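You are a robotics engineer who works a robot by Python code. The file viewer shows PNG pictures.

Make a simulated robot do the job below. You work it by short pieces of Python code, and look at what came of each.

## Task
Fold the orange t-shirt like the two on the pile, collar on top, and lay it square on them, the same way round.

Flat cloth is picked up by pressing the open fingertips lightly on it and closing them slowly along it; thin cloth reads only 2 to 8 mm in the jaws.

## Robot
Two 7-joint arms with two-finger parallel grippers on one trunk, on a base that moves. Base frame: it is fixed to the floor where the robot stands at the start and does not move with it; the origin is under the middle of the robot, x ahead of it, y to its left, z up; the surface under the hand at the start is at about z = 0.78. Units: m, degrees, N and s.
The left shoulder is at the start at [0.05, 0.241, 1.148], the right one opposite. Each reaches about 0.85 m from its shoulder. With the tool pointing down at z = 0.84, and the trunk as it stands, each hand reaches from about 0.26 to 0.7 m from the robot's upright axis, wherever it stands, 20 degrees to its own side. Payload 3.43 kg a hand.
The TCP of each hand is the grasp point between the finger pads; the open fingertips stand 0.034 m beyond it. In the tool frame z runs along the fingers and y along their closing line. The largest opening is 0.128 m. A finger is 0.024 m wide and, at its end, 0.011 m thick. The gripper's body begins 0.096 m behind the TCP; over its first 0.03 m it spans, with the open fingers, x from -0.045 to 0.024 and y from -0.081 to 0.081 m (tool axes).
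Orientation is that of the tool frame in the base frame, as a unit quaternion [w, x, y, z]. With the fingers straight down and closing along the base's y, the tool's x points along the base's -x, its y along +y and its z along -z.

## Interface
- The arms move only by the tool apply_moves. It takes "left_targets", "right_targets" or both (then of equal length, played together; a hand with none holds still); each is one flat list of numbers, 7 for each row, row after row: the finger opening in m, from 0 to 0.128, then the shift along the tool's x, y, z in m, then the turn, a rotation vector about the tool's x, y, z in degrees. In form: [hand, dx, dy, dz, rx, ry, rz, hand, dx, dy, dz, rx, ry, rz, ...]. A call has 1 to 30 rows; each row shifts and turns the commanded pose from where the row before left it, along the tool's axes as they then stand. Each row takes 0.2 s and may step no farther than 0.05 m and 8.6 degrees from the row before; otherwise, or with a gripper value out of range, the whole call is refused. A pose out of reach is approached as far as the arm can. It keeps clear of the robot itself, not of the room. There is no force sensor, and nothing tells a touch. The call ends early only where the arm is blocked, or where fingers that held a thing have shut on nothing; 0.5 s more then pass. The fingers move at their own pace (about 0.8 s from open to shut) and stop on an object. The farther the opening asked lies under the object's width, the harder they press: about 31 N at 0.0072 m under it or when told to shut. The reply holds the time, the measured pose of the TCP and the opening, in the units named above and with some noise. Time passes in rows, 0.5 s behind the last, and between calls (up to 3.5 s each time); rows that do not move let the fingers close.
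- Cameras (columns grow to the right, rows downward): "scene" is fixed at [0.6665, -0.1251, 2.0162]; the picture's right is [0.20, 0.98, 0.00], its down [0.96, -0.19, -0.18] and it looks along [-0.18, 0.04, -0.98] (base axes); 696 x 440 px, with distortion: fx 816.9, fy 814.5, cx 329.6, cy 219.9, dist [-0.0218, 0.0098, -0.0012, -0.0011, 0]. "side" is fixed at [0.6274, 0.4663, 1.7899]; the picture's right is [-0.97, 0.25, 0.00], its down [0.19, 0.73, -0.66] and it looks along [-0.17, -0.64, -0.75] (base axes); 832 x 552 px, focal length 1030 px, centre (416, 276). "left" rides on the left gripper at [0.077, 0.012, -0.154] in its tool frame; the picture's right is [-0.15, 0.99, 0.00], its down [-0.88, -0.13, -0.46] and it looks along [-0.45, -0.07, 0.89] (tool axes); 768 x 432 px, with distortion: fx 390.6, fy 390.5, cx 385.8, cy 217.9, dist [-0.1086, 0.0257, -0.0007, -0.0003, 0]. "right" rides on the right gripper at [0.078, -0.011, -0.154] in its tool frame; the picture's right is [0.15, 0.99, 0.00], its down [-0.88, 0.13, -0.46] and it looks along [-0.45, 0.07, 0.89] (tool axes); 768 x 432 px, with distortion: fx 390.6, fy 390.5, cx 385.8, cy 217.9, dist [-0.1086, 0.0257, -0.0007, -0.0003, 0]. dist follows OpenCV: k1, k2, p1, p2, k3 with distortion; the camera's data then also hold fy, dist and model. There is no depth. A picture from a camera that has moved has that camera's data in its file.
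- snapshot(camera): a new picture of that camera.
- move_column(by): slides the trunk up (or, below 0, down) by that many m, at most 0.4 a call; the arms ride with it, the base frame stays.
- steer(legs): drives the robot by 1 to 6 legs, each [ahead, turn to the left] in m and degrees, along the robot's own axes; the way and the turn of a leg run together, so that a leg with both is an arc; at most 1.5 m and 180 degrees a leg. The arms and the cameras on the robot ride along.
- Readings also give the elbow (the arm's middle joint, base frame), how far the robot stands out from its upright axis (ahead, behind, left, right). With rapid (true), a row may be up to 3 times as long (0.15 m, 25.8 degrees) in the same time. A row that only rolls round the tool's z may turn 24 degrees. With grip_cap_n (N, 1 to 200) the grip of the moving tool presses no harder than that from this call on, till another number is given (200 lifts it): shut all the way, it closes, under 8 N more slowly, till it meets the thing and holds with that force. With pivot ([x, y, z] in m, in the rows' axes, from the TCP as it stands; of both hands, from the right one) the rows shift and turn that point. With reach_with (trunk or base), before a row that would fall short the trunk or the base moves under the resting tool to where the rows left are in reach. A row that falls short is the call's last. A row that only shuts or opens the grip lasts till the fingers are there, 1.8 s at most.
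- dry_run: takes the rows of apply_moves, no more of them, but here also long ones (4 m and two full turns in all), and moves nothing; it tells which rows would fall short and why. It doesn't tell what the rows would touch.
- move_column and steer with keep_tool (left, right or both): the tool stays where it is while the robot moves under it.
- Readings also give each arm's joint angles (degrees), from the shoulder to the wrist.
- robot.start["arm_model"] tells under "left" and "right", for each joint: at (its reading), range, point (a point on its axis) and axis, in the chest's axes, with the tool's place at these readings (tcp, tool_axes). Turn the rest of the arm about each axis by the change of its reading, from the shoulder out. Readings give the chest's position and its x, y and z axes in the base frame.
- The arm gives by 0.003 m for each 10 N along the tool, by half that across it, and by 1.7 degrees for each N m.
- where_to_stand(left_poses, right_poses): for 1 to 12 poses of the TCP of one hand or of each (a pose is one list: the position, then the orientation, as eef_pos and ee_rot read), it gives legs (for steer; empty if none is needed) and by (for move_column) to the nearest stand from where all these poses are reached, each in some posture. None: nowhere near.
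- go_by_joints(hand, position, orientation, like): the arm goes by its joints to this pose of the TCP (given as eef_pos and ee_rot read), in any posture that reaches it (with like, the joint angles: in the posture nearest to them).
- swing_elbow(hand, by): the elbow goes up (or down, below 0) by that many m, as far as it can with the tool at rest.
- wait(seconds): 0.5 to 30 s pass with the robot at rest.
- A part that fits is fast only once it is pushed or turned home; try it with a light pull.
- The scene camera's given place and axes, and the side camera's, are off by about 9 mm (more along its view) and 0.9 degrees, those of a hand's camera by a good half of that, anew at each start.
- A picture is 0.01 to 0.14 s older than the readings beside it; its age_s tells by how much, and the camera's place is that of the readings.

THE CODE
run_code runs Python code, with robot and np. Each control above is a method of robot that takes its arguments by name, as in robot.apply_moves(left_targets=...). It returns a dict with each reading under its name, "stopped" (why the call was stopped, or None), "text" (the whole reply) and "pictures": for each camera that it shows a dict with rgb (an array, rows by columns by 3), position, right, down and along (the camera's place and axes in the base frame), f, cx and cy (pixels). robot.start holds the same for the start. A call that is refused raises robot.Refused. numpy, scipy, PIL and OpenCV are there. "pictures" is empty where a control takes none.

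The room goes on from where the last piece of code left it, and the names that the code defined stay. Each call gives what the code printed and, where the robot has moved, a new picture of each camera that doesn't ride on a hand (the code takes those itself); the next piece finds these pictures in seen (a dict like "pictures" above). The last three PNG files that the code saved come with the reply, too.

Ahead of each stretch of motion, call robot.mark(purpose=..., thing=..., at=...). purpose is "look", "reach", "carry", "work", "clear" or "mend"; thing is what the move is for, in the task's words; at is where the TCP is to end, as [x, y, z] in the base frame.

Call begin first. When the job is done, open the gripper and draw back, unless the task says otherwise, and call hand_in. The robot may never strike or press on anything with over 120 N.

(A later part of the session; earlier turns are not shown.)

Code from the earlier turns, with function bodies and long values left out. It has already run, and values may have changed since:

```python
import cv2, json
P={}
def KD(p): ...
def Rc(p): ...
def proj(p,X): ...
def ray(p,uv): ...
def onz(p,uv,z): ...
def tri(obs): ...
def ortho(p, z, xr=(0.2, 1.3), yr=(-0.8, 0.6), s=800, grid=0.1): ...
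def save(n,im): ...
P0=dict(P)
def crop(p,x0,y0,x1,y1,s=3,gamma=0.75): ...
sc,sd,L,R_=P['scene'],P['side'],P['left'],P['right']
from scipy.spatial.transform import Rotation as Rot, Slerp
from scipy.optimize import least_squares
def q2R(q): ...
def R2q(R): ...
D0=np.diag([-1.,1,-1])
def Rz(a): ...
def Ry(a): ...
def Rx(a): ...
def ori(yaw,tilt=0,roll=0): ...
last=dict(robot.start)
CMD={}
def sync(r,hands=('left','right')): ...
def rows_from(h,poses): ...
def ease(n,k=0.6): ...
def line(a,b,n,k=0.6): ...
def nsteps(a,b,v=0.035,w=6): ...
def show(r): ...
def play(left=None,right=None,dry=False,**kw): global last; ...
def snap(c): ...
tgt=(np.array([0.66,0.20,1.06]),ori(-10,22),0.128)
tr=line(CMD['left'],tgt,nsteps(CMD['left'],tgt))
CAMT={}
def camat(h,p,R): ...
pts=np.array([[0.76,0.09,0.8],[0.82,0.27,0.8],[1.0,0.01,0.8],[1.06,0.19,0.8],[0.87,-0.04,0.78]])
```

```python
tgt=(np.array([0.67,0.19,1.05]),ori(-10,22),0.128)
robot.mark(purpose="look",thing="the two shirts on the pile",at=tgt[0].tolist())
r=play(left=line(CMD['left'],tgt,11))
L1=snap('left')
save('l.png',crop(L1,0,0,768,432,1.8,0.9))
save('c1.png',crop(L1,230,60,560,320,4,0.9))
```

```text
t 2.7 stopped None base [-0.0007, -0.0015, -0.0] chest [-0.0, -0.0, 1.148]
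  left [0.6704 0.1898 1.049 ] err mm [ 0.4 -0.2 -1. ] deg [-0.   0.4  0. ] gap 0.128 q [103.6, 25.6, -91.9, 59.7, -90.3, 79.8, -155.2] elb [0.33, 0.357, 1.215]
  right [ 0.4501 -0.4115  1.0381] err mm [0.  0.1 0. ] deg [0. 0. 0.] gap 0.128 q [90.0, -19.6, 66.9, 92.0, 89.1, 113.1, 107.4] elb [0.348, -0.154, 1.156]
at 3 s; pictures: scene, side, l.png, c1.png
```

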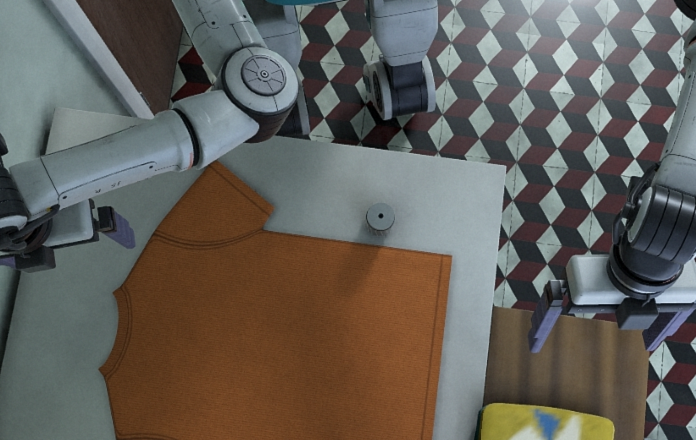

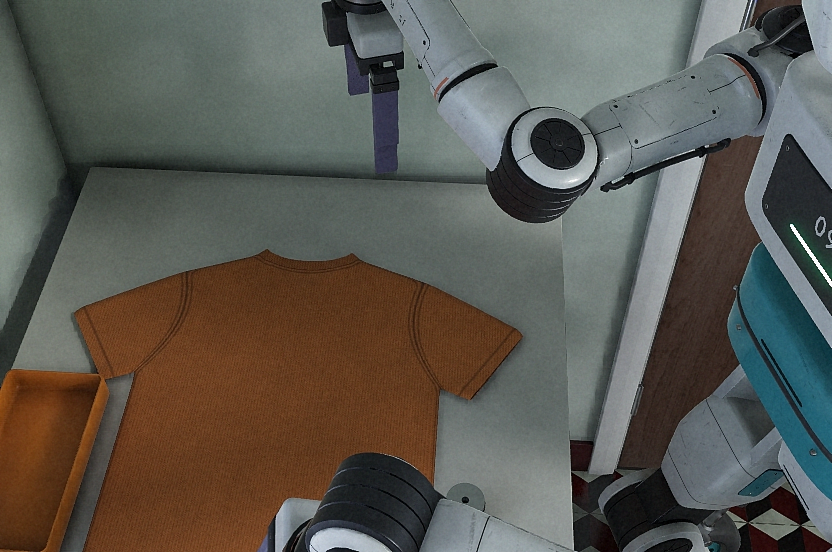

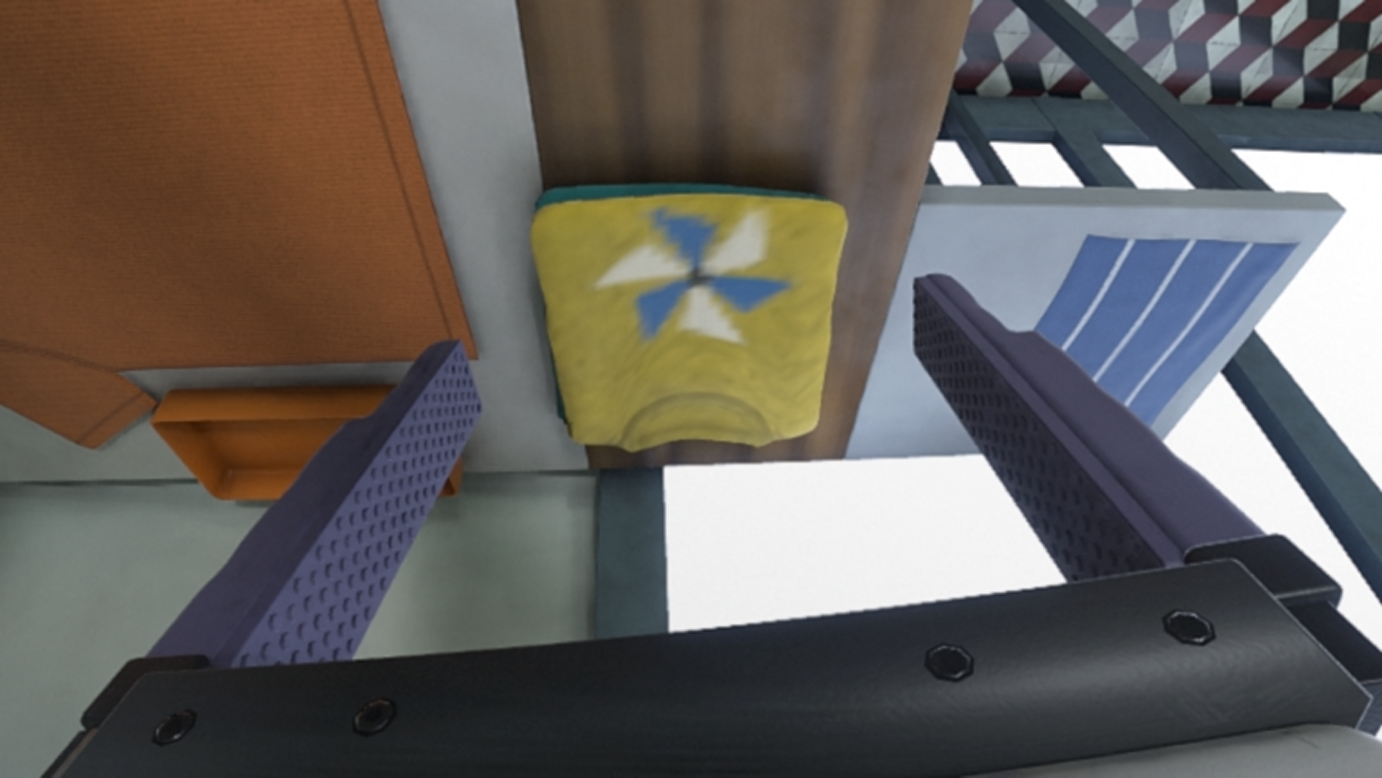

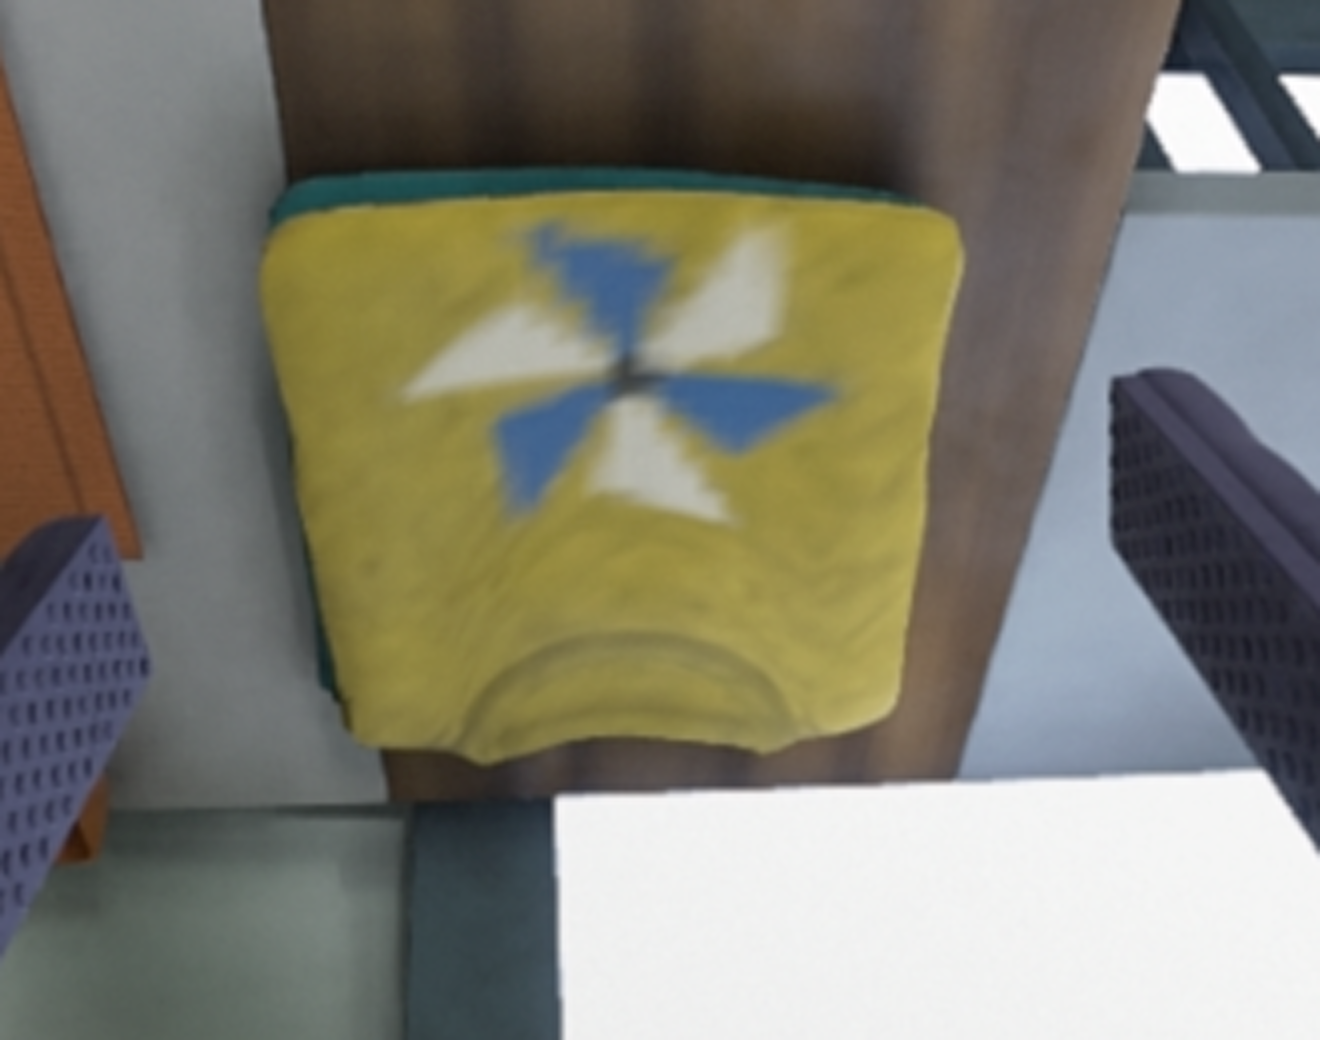

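```python
S1=seen
for h,c in (('left',P0['left']),('right',P0['right'])):
    p=np.array(robot.start[h+'_eef_pos']);R=q2R(robot.start[h+'_ee_rot'])
    T=np.array([[sx*0.012,sy*0.064,0.034] for sy in(-1,1) for sx in (1,-1)])
    print(h,proj(c,p+T@R.T).round(1).tolist())
def tiles(items,half=14,s=8,cols=6):
    out=[]
    for (p,uv,lab) in items:
        x,y=int(round(uv[0])),int(round(uv[1]))
        im=cv2.copyMakeBorder(p['rgb'],half,half,half,half,cv2.BORDER_CONSTANT)
        t=im[y:y+2*half+1,x:x+2*half+1]
        t=cv2.resize(t,None,fx=s,fy=s,interpolation=cv2.INTER_CUBIC); t=(255*(t/255.)**0.75).astype(np.uint8)
        cx=int((uv[0]-x+half+0.5)*s);cy=int((uv[1]-y+half+0.5)*s)
        cv2.drawMarker(t,(cx,cy),(0,255,0),cv2.MARKER_CROSS,12,1)
        cv2.putText(t,lab,(2,12),0,0.42,(255,255,0),1)
        out.append(t)
    while len(out)%cols: out.append(np.zeros_like(out[0]))
    return np.vstack([np.hstack(out[i:i+cols]) for i in range(0,len(out),cols)])
V={'sc':P0['scene'],'sd':P0['side'],'L0':P0['left'],'R0':P0['right'],'L1':L1}
OBS={
 'cyl':{'sc':(380.5,215.5),'sd':(465,499.5),'L0':(354.3,175.5),'R0':(763,183.7)},
 'armN':{'sc':(261.5,230),'sd':(439.5,389),'L0':(223,162),'R0':(595.5,118)},
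 'cufN1':{'sc':(274.3,207.5),'sd':(470,399.5),'L0':(233,137.5),'R0':(627.5,94.5)},
 'cufN2':{'sd':(522.5,335.5),'L0':(155.5,77)},
 'nckN':{'sc':(112.5,292.3),'sd':(352.3,253),'L0':(87.7,220),'R0':(366,131.3)},
 'nckF':{'sc':(98.5,369),'sd':(267,249),'L0':(100.3,281.5),'R0':(323,219)},
 'hemN':{'sc':(451.7,255.7),'L0':(438,198),'R0':(758,227.5)},
 'armF':{'sd':(134.5,372),'R0':(423,347.5),'L1':(66,206.5)},
 'cufF2':{'sd':(74,313),'L1':(51.5,249)},
 'tabNL':{'sc':(505.7,165.3),'L0':(520.5,95)},
 'shN':{'sc':(154.5,232),'sd':(424,282.5),'L0':(107.5,164),'R0':(452,65)},
 'shF':{'sd':(187,271),'R0':(326.5,294)},
}
it=[(V[c],uv,k+' '+c) for k,o in OBS.items() for c,uv in o.items()]
save('t.png',tiles(it,half=10,s=9,cols=7))
```

```text
left [[263.8, 184.5], [276.2, 224.3], [509.5, 149.7], [510.0, 192.8]]
right [[264.2, 148.5], [263.8, 191.9], [511.1, 182.8], [498.8, 222.9]]
at 3 s; pictures: t.png
```

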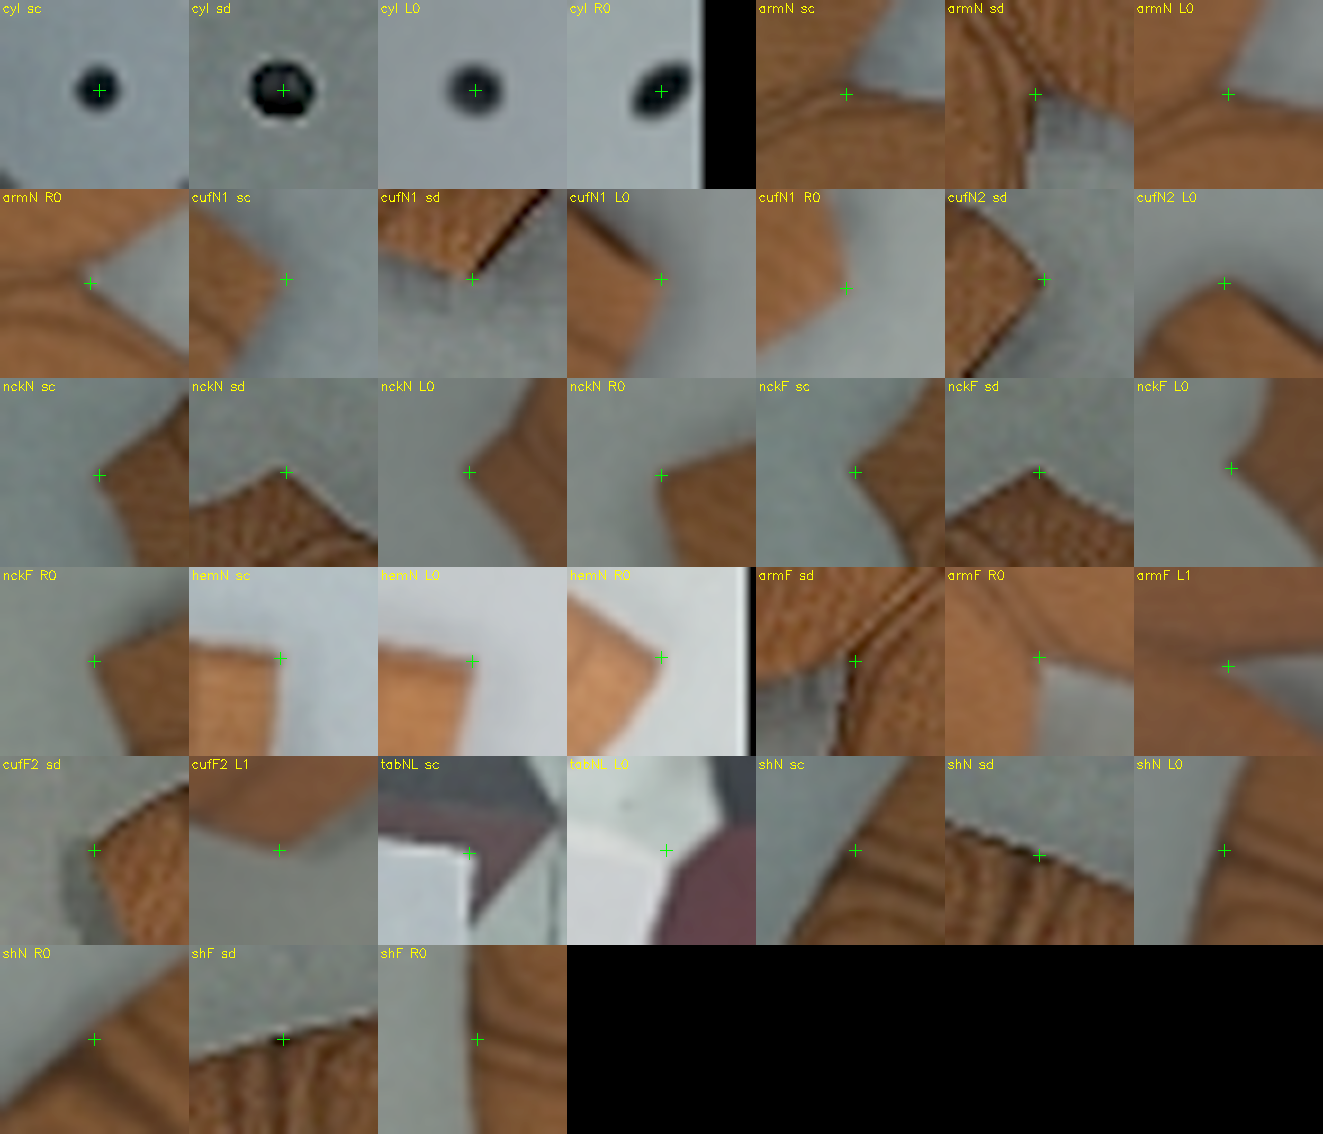

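```python
def tipT(g): return np.array([[sx*0.012,sy*g/2,0.034] for sy in(-1,1) for sx in (1,-1)])
POSE0={h:(np.array(robot.start[h+'_eef_pos']),q2R(robot.start[h+'_ee_rot'])) for h in ('left','right')}
POSE1=(np.array(last['left_eef_pos']),q2R(last['left_ee_rot']))
V['sc1']=S1['scene'];V['sd1']=S1['side']
it=[]
for nm,c,(p,R) in [('L1',L1,POSE1),('R0',P0['right'],POSE0['right']),('sc L0',P0['scene'],POSE0['left']),('sc R0',P0['scene'],POSE0['right']),('sd L0',P0['side'],POSE0['left']),('sd R0',P0['side'],POSE0['right']),('sc L1',S1['scene'],POSE1)]:
    uv=proj(c,p+tipT(0.128)@R.T)
    print(nm,uv.round(1).tolist())
    for i,u in enumerate(uv):
        if 0<=u[0]<c['rgb'].shape[1] and 0<=u[1]<c['rgb'].shape[0]: it.append((c,u,nm+' %d'%i))
save('t.png',tiles(it,half=18,s=6,cols=6))
```

```text
L1 [[263.8, 182.6], [276.1, 222.5], [509.5, 148.0], [509.9, 191.2]]
R0 [[264.2, 148.5], [263.8, 191.9], [511.1, 182.8], [498.8, 222.9]]
sc L0 [[356.5, 101.9], [360.6, 120.7], [460.5, 81.9], [465.1, 100.5]]
sc R0 [[20.1, 246.0], [22.6, 264.6], [120.8, 226.4], [123.7, 244.8]]
sd L0 [[570.5, 343.6], [544.4, 349.0], [627.1, 468.0], [598.5, 474.7]]
sd R0 [[371.7, 109.1], [352.0, 112.4], [397.7, 180.9], [376.6, 184.6]]
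sc L1 [[530.4, 326.0], [533.4, 344.1], [634.2, 323.3], [638.6, 341.3]]
at 3 s; pictures: t.png
```

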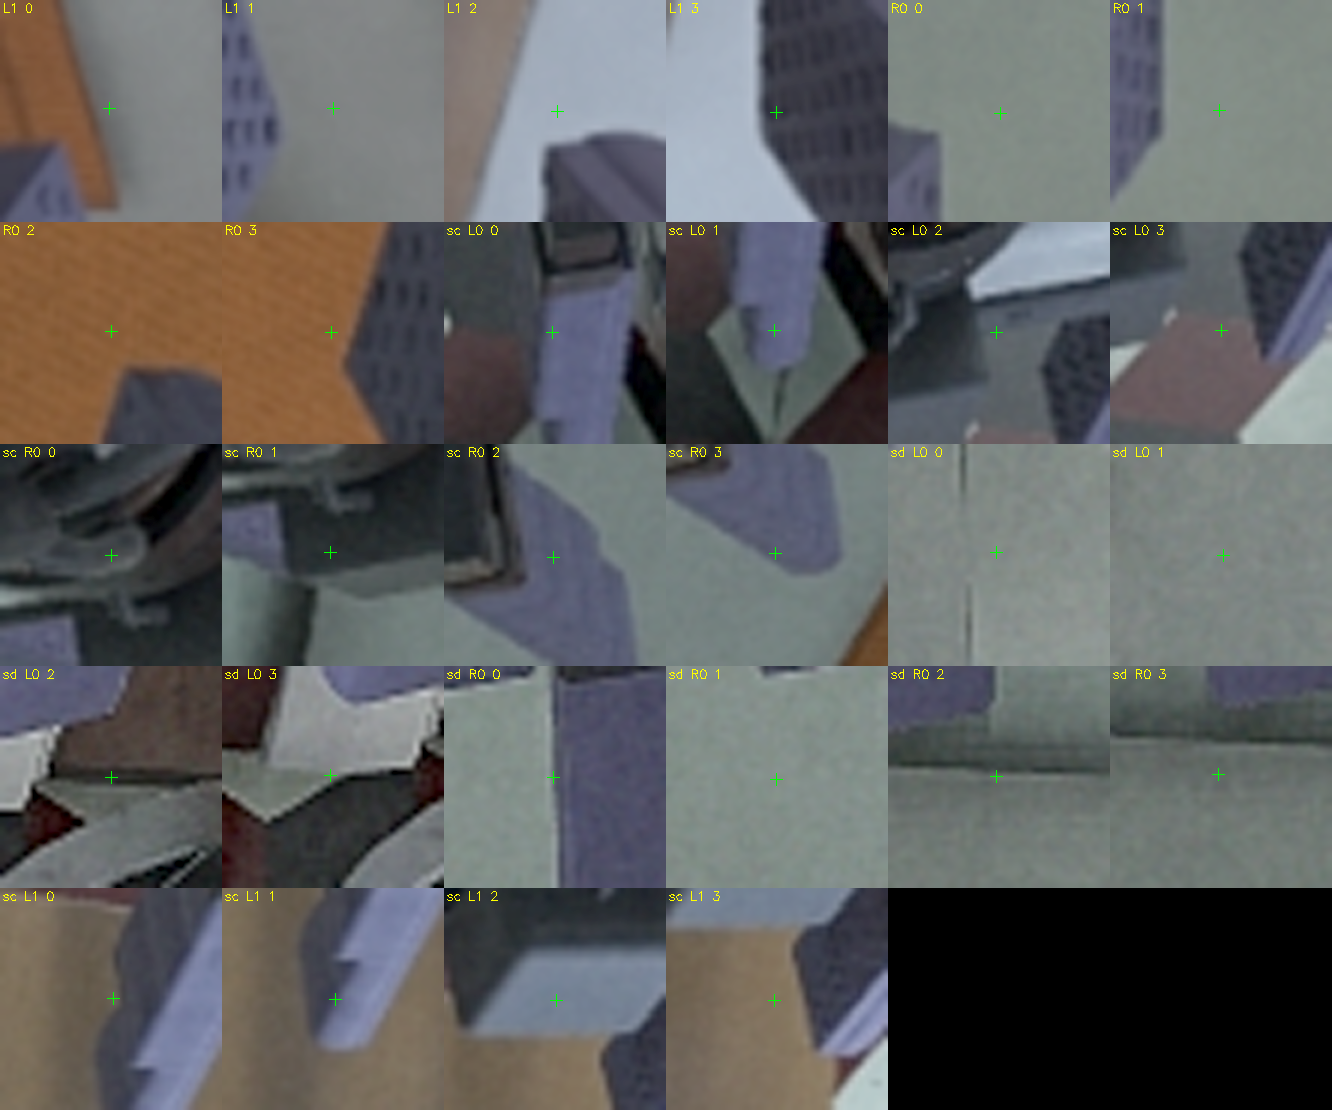

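```python
KIND={'sc':'scene','sd':'side','L0':'left','R0':'right','L1':'left','sc1':'scene','sd1':'side'}
CORR={k:np.zeros(6) for k in ('scene','side','left','right')}
def fix(p,kind,x=None):
    x=CORR[kind] if x is None else x
    R=Rc(p); c=dict(p); c['position']=p['position']+R.T@x[:3]
    M=Rot.from_rotvec(x[3:]).as_matrix()@R
    c.update(right=M[0],down=M[1],along=M[2]); return c
TIPS=[('L1',POSE1,0,(255.0,188.4)),('L1',POSE1,1,(267.4,227.0)),('L1',POSE1,2,(507.3,153.8)),('L1',POSE1,3,(507.2,195.5)),
('R0',POSE0['right'],0,(254.2,152)),('R0',POSE0['right'],1,(254.5,195.7)),('R0',POSE0['right'],2,(513.4,189)),('R0',POSE0['right'],3,(500.8,228.7)),
('sc',POSE0['left'],2,(468.3,87.9)),('sc',POSE0['left'],3,(472.3,105.5)),('sc1',POSE1,2,(641.7,333)),('sc1',POSE1,3,(645.8,350.1)),('sc1',POSE1,1,(538.4,352.1)),
('sd',POSE0['right'],1,(349.7,95.2)),('sd',POSE0['left'],0,(567,323)),('sd',POSE0['left'],1,(541,328))]
OBS['armF']['L1']=(65,206); OBS['armF']['R0']=(423.3,348)
kinds=['scene','side','left','right']
def BA():
    names=list(OBS)
    X0=np.array([tri([(V[c],uv) for c,uv in OBS[k].items()])[0] for k in names])
    def res(x):
        C={k:x[6*i:6*i+6] for i,k in enumerate(kinds)}; X=x[26:].reshape(-1,3); r=[]
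        F={c:fix(V[c],KIND[c],C[KIND[c]]) for c in V}
        for k,Xk in zip(names,X):
            for c,uv in OBS[k].items(): r+=list((proj(F[c],Xk)-uv)/0.7)
        T=np.array([[sx*(0.012+x[24]),sy*(0.064+x[25]),0.034] for sy in(-1,1) for sx in (1,-1)])
        for c,(p,R),i,uv in TIPS: r+=list((proj(F[c],p+R@T[i])-uv)/1.0)
        for k in kinds:
            s=1 if k in('scene','side') else 0.55
            r+=list(C[k]/(s*np.array([.006,.006,.01,.01,.01,.01])))
        r+=[x[24]/0.001,x[25]/0.001]
        return np.array(r)
    o=least_squares(res,np.r_[np.zeros(26),X0.ravel()],x_scale=0.01)
    cov=np.linalg.inv(o.jac.T@o.jac); sd_=np.sqrt(np.diag(cov))
    print('rms',np.sqrt(np.mean(o.fun**2)),o.x[24:26])
    for i,k in enumerate(kinds): CORR[k]=o.x[6*i:6*i+6]; print(k,(CORR[k][:3]*1000).round(1),np.degrees(CORR[k][3:]).round(2))
    X=o.x[26:].reshape(-1,3)
    for k,Xk,s in zip(names,X,sd_[26:].reshape(-1,3)): print(k,Xk.round(4),(s*1000).round(1))
    return dict(zip(names,X))
PT=BA()
```

```text
rms 0.417211508838986 [-0.00045778  0.0005682 ]
scene [-1.1 -1.4  8.1] [-0.3   0.27  0.49]
side [-0.5  5.1 -8.4] [ 0.73 -0.15 -0.26]
left [ 2.4 -3.   3.3] [ 0.04 -0.18  0.11]
right [ 1.5 -2.8  8.2] [-0.07 -0.08  0.13]
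cyl [ 0.45   -0.0131  0.8385] [0.8 0.7 1.6]
armN [ 0.4267 -0.1898  0.7815] [0.9 0.8 1.7]
cufN1 [ 0.3965 -0.1651  0.7833] [0.9 0.8 1.7]
cufN2 [ 0.3069 -0.239   0.783 ] [1.1 2.7 4.1]
nckN [ 0.4796 -0.427   0.782 ] [1.  0.9 2. ]
nckF [ 0.5884 -0.4632  0.7823] [1.1 1.1 2.1]
hemN [0.5201 0.0863 0.7805] [1.1 1.  2.4]
armF [ 0.7743 -0.3075  0.7809] [1.3 1.3 1.9]
cufF2 [ 0.8399 -0.4175  0.7824] [1.8 3.6 3.4]
tabNL [0.3967 0.1999 0.7778] [1.2 1.6 4.4]
shN [ 0.4013 -0.3521  0.7835] [0.9 0.8 1.8]
shF [ 0.6949 -0.45    0.7844] [1.4 1.3 2.2]
at 3 s; pictures: none, as the robot has not moved
```

```python
F={c:fix(V[c],KIND[c]) for c in V}
for a,b in (('armN','armF'),('nckN','nckF'),('cufN2','cufF2'),('shN','shF'),('armN','hemN')):
    d=PT[b]-PT[a]; print(a,b,np.degrees(np.arctan2(d[1],d[0])).round(2),np.linalg.norm(d[:2]).round(4))
e=onz(F['sc'],[(505.7,165.3),(290,136.5),(56,107.5),(484,400)],0.779);print(e,np.degrees(np.arctan2(*(e[0]-e[2])[1::-1])),np.degrees(np.arctan2(*(e[3]-e[0])[1::-1])))
TH=-18.6
RT=Rz(TH)
def W(u,v,z): return RT@np.array([u,v,z],float)
def U(p): return np.asarray(p)@RT
for k in PT: print(k,U(PT[k]).round(4))
def orthoT(p,z,ur=(0.28,1.02),vr=(-0.35,0.62),s=1300,grid=0.05,gamma=0.8):
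    H=int((ur[1]-ur[0])*s);Wd=int((vr[1]-vr[0])*s)
    xs=ur[1]-np.arange(H)/s; ys=vr[1]-np.arange(Wd)/s
    X=np.stack(np.broadcast_arrays(xs[:,None],ys[None,:],np.full((1,1),z)),-1)@RT.T
    uv=proj(p,X).astype(np.float32)
    im=cv2.remap(p['rgb'],uv[...,0],uv[...,1],cv2.INTER_CUBIC)
    im=np.ascontiguousarray((255*(im/255.)**gamma).astype(np.uint8))
    if grid:
        ov=im.copy();tx=[]
        for x in np.arange(np.ceil(ur[0]/grid)*grid,ur[1],grid):
            r=int(round((ur[1]-x)*s));cv2.line(ov,(0,r),(Wd,r),(0,255,255),1);tx.append(('%.2f'%x,(2,r-2)))
        for y in np.arange(np.ceil(vr[0]/grid)*grid,vr[1],grid):
            c=int(round((vr[1]-y)*s));cv2.line(ov,(c,0),(c,H),(0,255,255),1);tx.append(('%.2f'%y,(c+2,12)))
        im=cv2.addWeighted(im,0.78,ov,0.22,0)
        for t,o in tx: cv2.putText(im,t,o,0,0.42,(255,255,0),1)
    return im
# pile height from the print's features
save('c1.png',crop(S1['scene'],460,380,660,440,7,0.9))
save('o1.png',orthoT(F['L1'],0.78))
save('o2.png',orthoT(F['sd'],0.782))
```

```text
armN armF -18.7 0.3671
nckN nckF -18.4 0.1146
cufN2 cufF2 -18.51 0.5621
shN shF -18.44 0.3095
armN hemN 71.3 0.2914
[[ 0.39689914  0.19974163  0.779     ]
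 [ 0.28834513 -0.12122432  0.779     ]
 [ 0.17213931 -0.47559229  0.779     ]
 [ 0.73964546  0.08773422  0.779     ]] 71.59189281506707 -18.097076783860256
cyl [0.4307 0.1311 0.8385]
armN [ 0.4649 -0.0438  0.7815]
cufN1 [ 0.4285 -0.03    0.7833]
cufN2 [ 0.3671 -0.1287  0.783 ]
nckN [ 0.5908 -0.2517  0.782 ]
nckF [ 0.7054 -0.2513  0.7823]
hemN [0.4654 0.2477 0.7805]
armF [ 0.832  -0.0444  0.7809]
cufF2 [ 0.9292 -0.1278  0.7824]
tabNL [0.3122 0.316  0.7778]
shN [ 0.4927 -0.2057  0.7835]
shF [ 0.8021 -0.2049  0.7844]
at 3 s; pictures: c1.png, o1.png, o2.png
```

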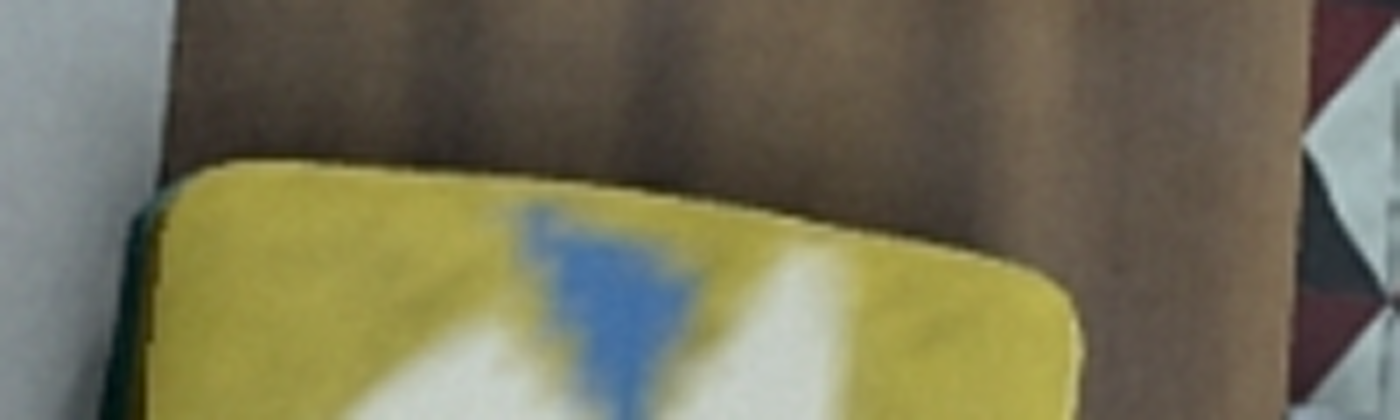

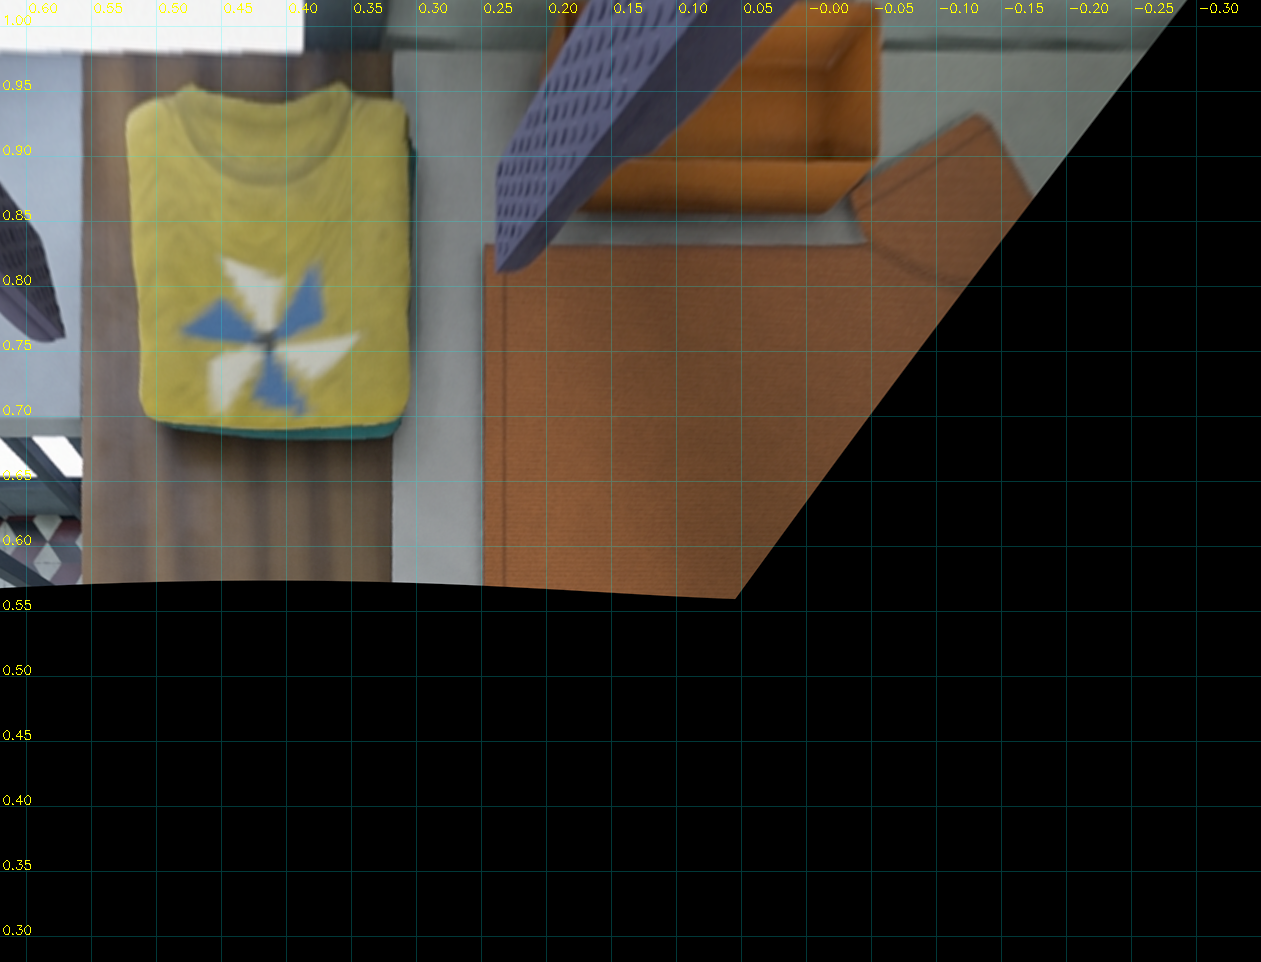

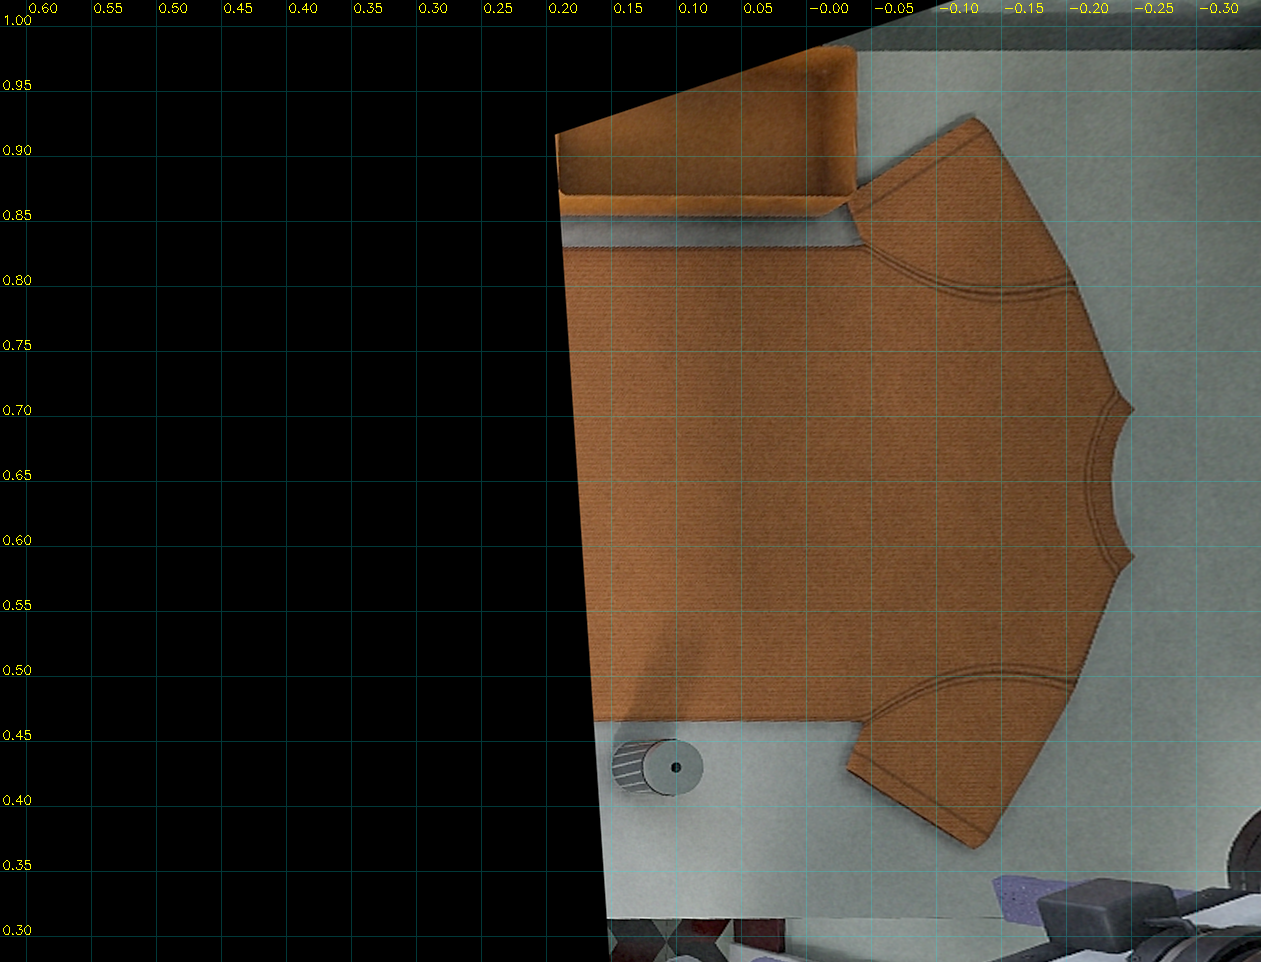

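```python
def cp(x,y,x0,y0,s): return (x0+(x+0.5)/s-0.5,y0+(y+0.5)/s-0.5)
for a,b in [((538,215),(542,236)),((692,285),(668,268)),((830,255),(772,232)),((490,325),(525,305))]:
    X,e=tri([(F['sc1'],cp(*a,460,380,7)),(F['L1'],cp(*b,230,60,4))]); print(U(X).round(4),e)
print('board',U(onz(F['sc'],[(494,307),(650,326.5)],0.779)).round(3),U(onz(F['L0'],[(476,241),(543,252)],0.779)).round(3))
print('tray rim',U(tri([(F['sd'],(102,375)),(F['L1'],(85,235))])[0]),U(tri([(F['sd'],(9,370)),(F['L1'],(121,277))])[0]))
save('o1.png',orthoT(F['L1'],0.812,ur=(0.62,1.0),vr=(0.25,0.6),s=2600,grid=0.02))
save('c2.png',crop(L1,0,160,300,300,4.5,0.8))
```

```text
[0.6774 0.3878 0.8196] [array([0.4, 0.2]), array([-0.6, -0.3])]
[0.6871 0.4201 0.8208] [array([0.7, 0.3]), array([-0.9, -0.3])]
[0.6773 0.4473 0.8197] [array([0.4, 0.1]), array([-0.5, -0.2])]
[0.7009 0.3818 0.8166] [array([1.1, 0.5]), array([-1.4, -0.6])]
board [[0.534 0.32  0.779]
 [0.532 0.555 0.779]] [[0.523 0.319 0.779]
 [0.524 0.425 0.779]]
tray rim [ 0.85517541 -0.01196562  0.81643597] [ 0.96532083 -0.01392434  0.81473145]
at 3 s; pictures: o1.png, c2.png
```

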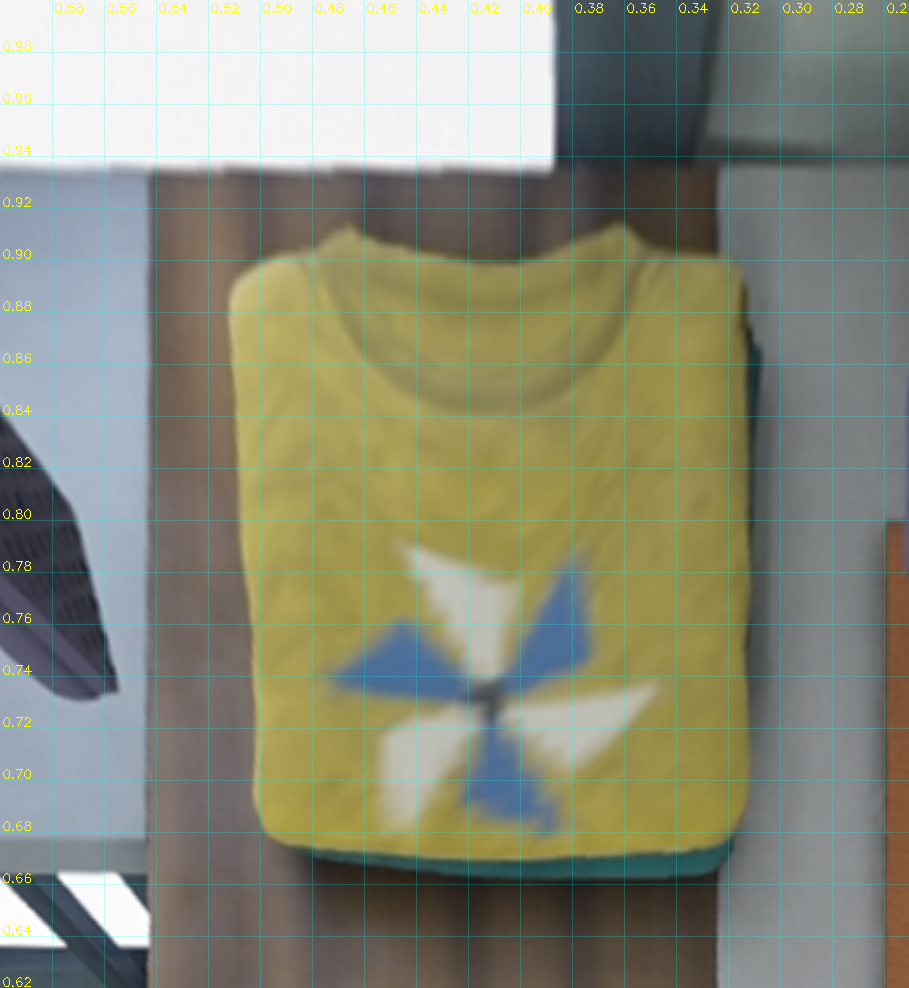

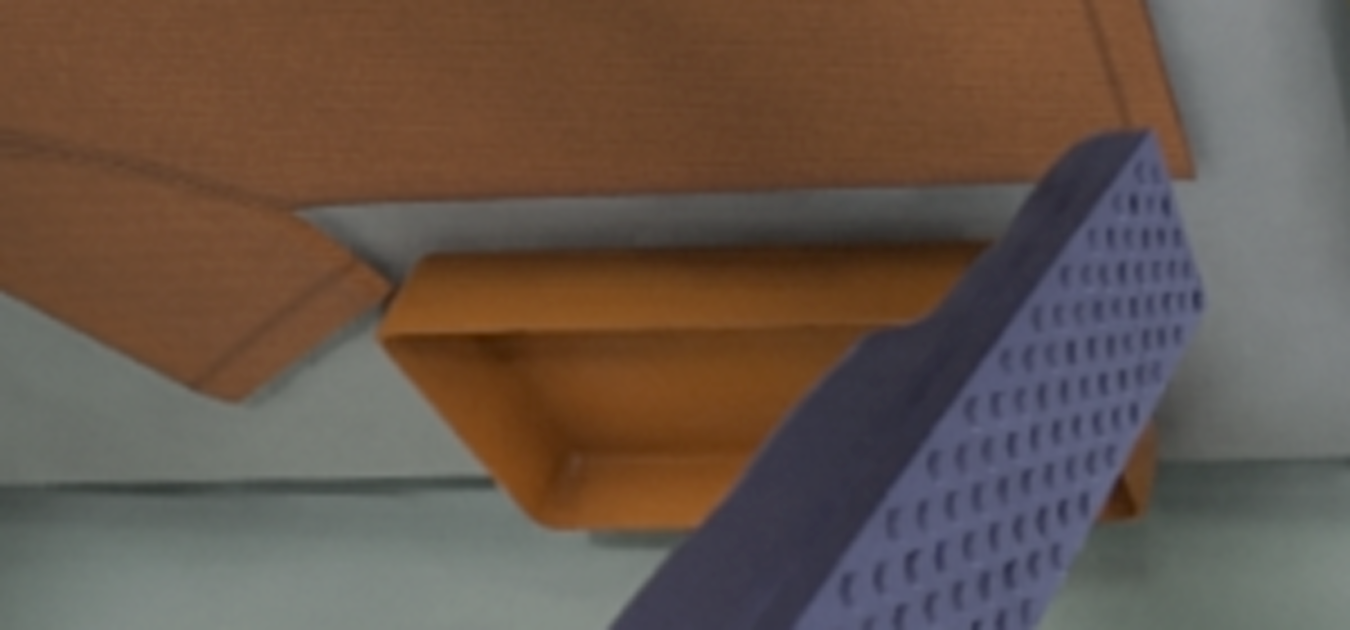

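```python
print('leg L foot',U(onz(F['L0'],[(427,57),(426,72),(437,60)],0)).round(3))
print('leg R foot',U(onz(F['L0'],[(217,17),(217,29)],0)).round(3))
print('wall foot',U(onz(F['sd'],[(571,468),(590,469),(615,473)],0)).round(3))
print('table right edge',U(onz(F['sd'],[(91,167),(485,184)],0.779)).round(3))
for z in (0.2,0.3,0.4,0.5): print(z,onz(F['sc1'],[(376,119),(436,108),(309,133)],z).round(3).tolist(), onz(F['sd1'],[(601,500),(622,545)],z).round(3).tolist())
for z in (0.7,0.8,0.85,0.9,0.95,1.0): print(z,onz(F['sc1'],[(300,5),(400,62)],z).round(3).tolist(), onz(F['sd1'],[(728,325),(746,200),(662,465)],z).round(3).tolist())
save('c1.png',crop(S1['scene'],200,0,480,160,5))
save('c2.png',crop(S1['side'],560,150,832,552,3))
```

```text
leg L foot [[0.339 0.281 0.   ]
 [0.383 0.288 0.   ]
 [0.341 0.313 0.   ]]
leg R foot [[ 0.331 -0.361  0.   ]
 [ 0.365 -0.36   0.   ]]
wall foot [[ 0.211 -0.409  0.   ]
 [ 0.173 -0.41  -0.   ]
 [ 0.124 -0.404  0.   ]]
table right edge [[ 0.982 -0.395  0.779]
 [ 0.419 -0.397  0.779]]
0.2 [[0.107, 0.083, 0.2], [0.107, 0.225, 0.2], [0.112, -0.075, 0.2]] [[0.104, -0.279, 0.2], [0.101, -0.192, 0.2]]
0.3 [[0.138, 0.072, 0.3], [0.138, 0.206, 0.3], [0.142, -0.078, 0.3]] [[0.137, -0.232, 0.3], [0.134, -0.15, 0.3]]
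0.4 [[0.169, 0.06, 0.4], [0.169, 0.186, 0.4], [0.173, -0.08, 0.4]] [[0.17, -0.185, 0.4], [0.167, -0.108, 0.4]]
0.5 [[0.2, 0.049, 0.5], [0.2, 0.167, 0.5], [0.203, -0.083, 0.5]] [[0.203, -0.137, 0.5], [0.2, -0.066, 0.5]]
0.7 [[0.036, -0.062, 0.7], [0.17, 0.086, 0.7]] [[0.007, -0.244, 0.7], [-0.124, -0.454, 0.7], [0.18, -0.068, 0.7]]
0.8 [[0.084, -0.067, 0.8], [0.207, 0.069, 0.8]] [[0.064, -0.178, 0.8], [-0.055, -0.369, 0.8], [0.222, -0.018, 0.8]]
0.85 [[0.108, -0.069, 0.85], [0.226, 0.061, 0.85]] [[0.093, -0.145, 0.85], [-0.021, -0.327, 0.85], [0.242, 0.007, 0.85]]
0.9 [[0.132, -0.072, 0.9], [0.245, 0.053, 0.9]] [[0.121, -0.112, 0.9], [0.014, -0.284, 0.9], [0.263, 0.032, 0.9]]
0.95 [[0.156, -0.074, 0.95], [0.264, 0.045, 0.95]] [[0.15, -0.079, 0.95], [0.048, -0.242, 0.95], [0.283, 0.057, 0.95]]
1.0 [[0.18, -0.077, 1.0], [0.283, 0.037, 1.0]] [[0.178, -0.046, 1.0], [0.083, -0.199, 1.0], [0.304, 0.081, 1.0]]
at 3 s; pictures: c1.png, c2.png
```

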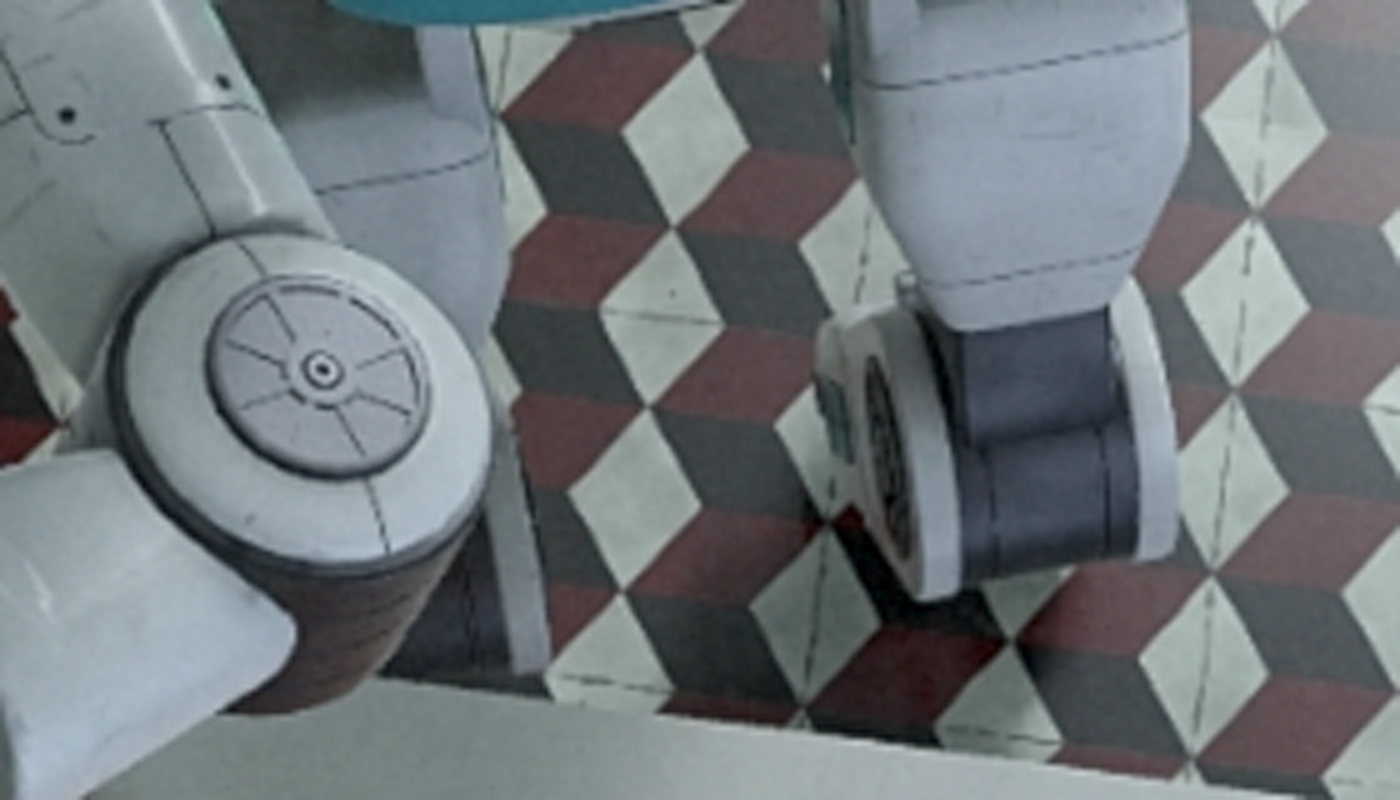

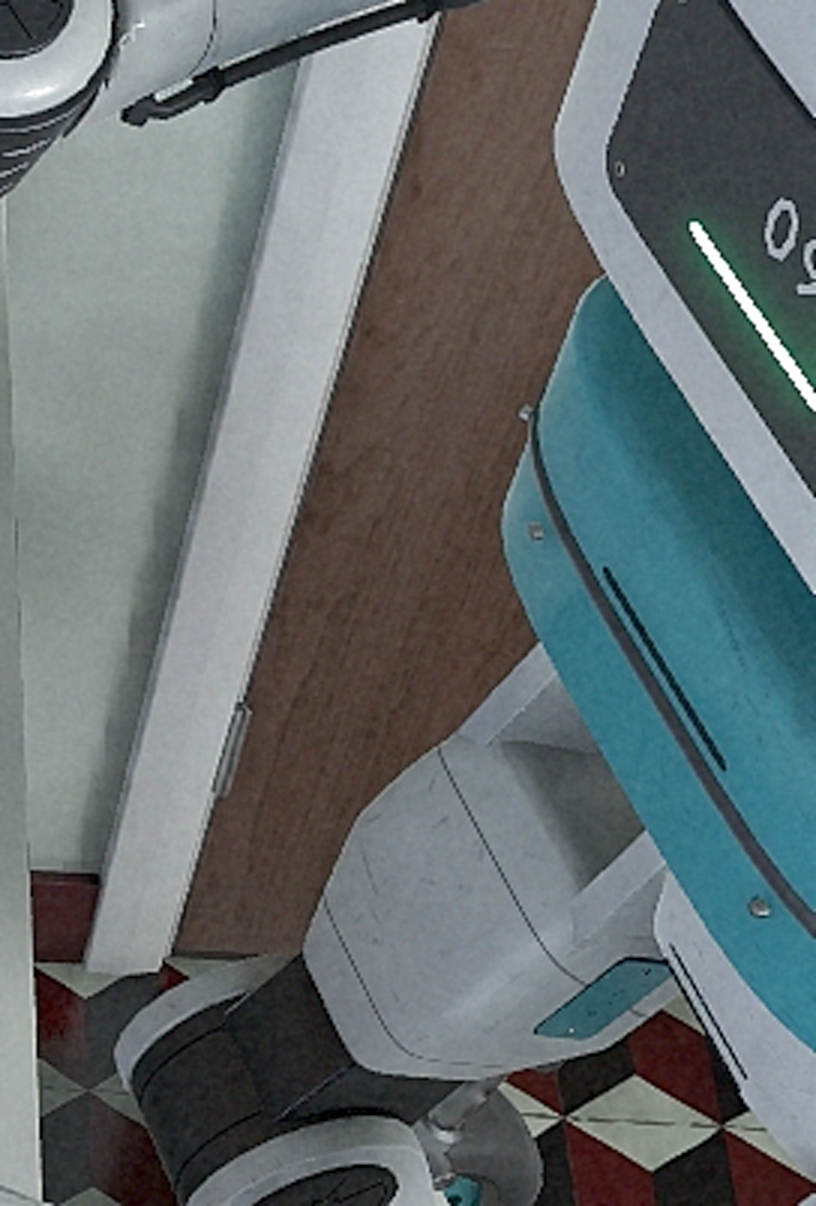

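```python
AM=robot.start['arm_model']
def rod(a,t):
    K=np.array([[0,-a[2],a[1]],[a[2],0,-a[0]],[-a[1],a[0],0]]); return np.eye(3)+np.sin(t)*K+(1-np.cos(t))*K@K
AMc={h:(np.array(AM[h]['at']),np.array(AM[h]['point']),np.array([np.array(a)/np.linalg.norm(a) for a in AM[h]['axis']]),np.array(AM[h]['tcp']),np.array(AM[h]['tool_axes']).T,np.array(AM[h]['range'])) for h in AM}
def fk(h,q,base=None):
    at,pt,ax,tcp,TA,_=AMc[h]
    bx,by,bh,bz=base if base is not None else BASE
    R=Rz(bh);t=np.array([bx,by,bz]);PP=[];AA=[]
    for i in range(7):
        PP.append(R@pt[i]+t);AA.append(R@ax[i])
        Ri=rod(ax[i],np.radians(q[i]-at[i])); t=t+R@(pt[i]-Ri@pt[i]); R=R@Ri
    return R@tcp+t,R@TA,np.array(PP),np.array(AA)
BASE=(0,0,0,1.148)
def ik(h,q,p,R,base=None,it=25,qref=None,kn=0.0):
    q=np.array(q,float);rg=AMc[h][5]
    for k in range(it):
        p0,R0,PP,AA=fk(h,q,base)
        e=np.r_[p-p0,0.3*Rot.from_matrix(R@R0.T).as_rotvec()]
        if np.linalg.norm(e)<1e-5 and k>0: break
        J=np.r_[np.cross(AA,p0-PP).T,0.3*AA.T]
        w=np.ones(7)
        for _ in range(3):
            Jw=J*w; dq=w*(Jw.T@np.linalg.solve(Jw@Jw.T+1e-5*np.eye(6),e))
            dq=np.degrees(dq); dq*=min(1,10/np.abs(dq).max())
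            bad=((q+dq<rg[:,0]+2)&(dq<0))|((q+dq>rg[:,1]-2)&(dq>0))
            if not bad.any(): break
            w[bad]=0
        q=q+dq
    p0,R0,PP,AA=fk(h,q,base)
    return q,np.linalg.norm(p-p0)+0.3*Rot.from_matrix(R@R0.T).magnitude(),PP
def sim(h,poses,q=None,base=None,every=3,pr=True):
    q=np.array(last[h+'_joint angles']) if q is None else q; out=[]
    for i,(p,R,g) in enumerate(poses):
        q,e,PP=ik(h,q,p,R,base); out.append((q,e,PP,p,R))
        if pr and (i%every==every-1 or i==len(poses)-1 or e>1e-3): print(h[0],i,'tcp',U(p).round(3),'q',q.round(0),'elb',U(PP[3]).round(2),'wr',U(PP[5]).round(2),'ERR %.3f'%e if e>1e-3 else '')
    return out
print(fk('left',last['left_joint angles'])[0])
a=(POSE0['left'][0],POSE0['left'][1],0.128)
o=sim('left',line(a,CMD['left'],11),q=np.array(robot.start['left_joint angles']),every=11);print(last['left_joint angles'])
```

```text
[0.67045255 0.19014422 1.04896598]
l 10 tcp [0.574 0.394 1.05 ] q [ 104.   26.  -93.   60.  -90.   79. -155.] elb [0.2  0.44 1.22] wr [0.49 0.38 1.27] 
[103.6, 25.6, -91.9, 59.7, -90.3, 79.8, -155.2]
at 3 s; pictures: none, as the robot has not moved
```

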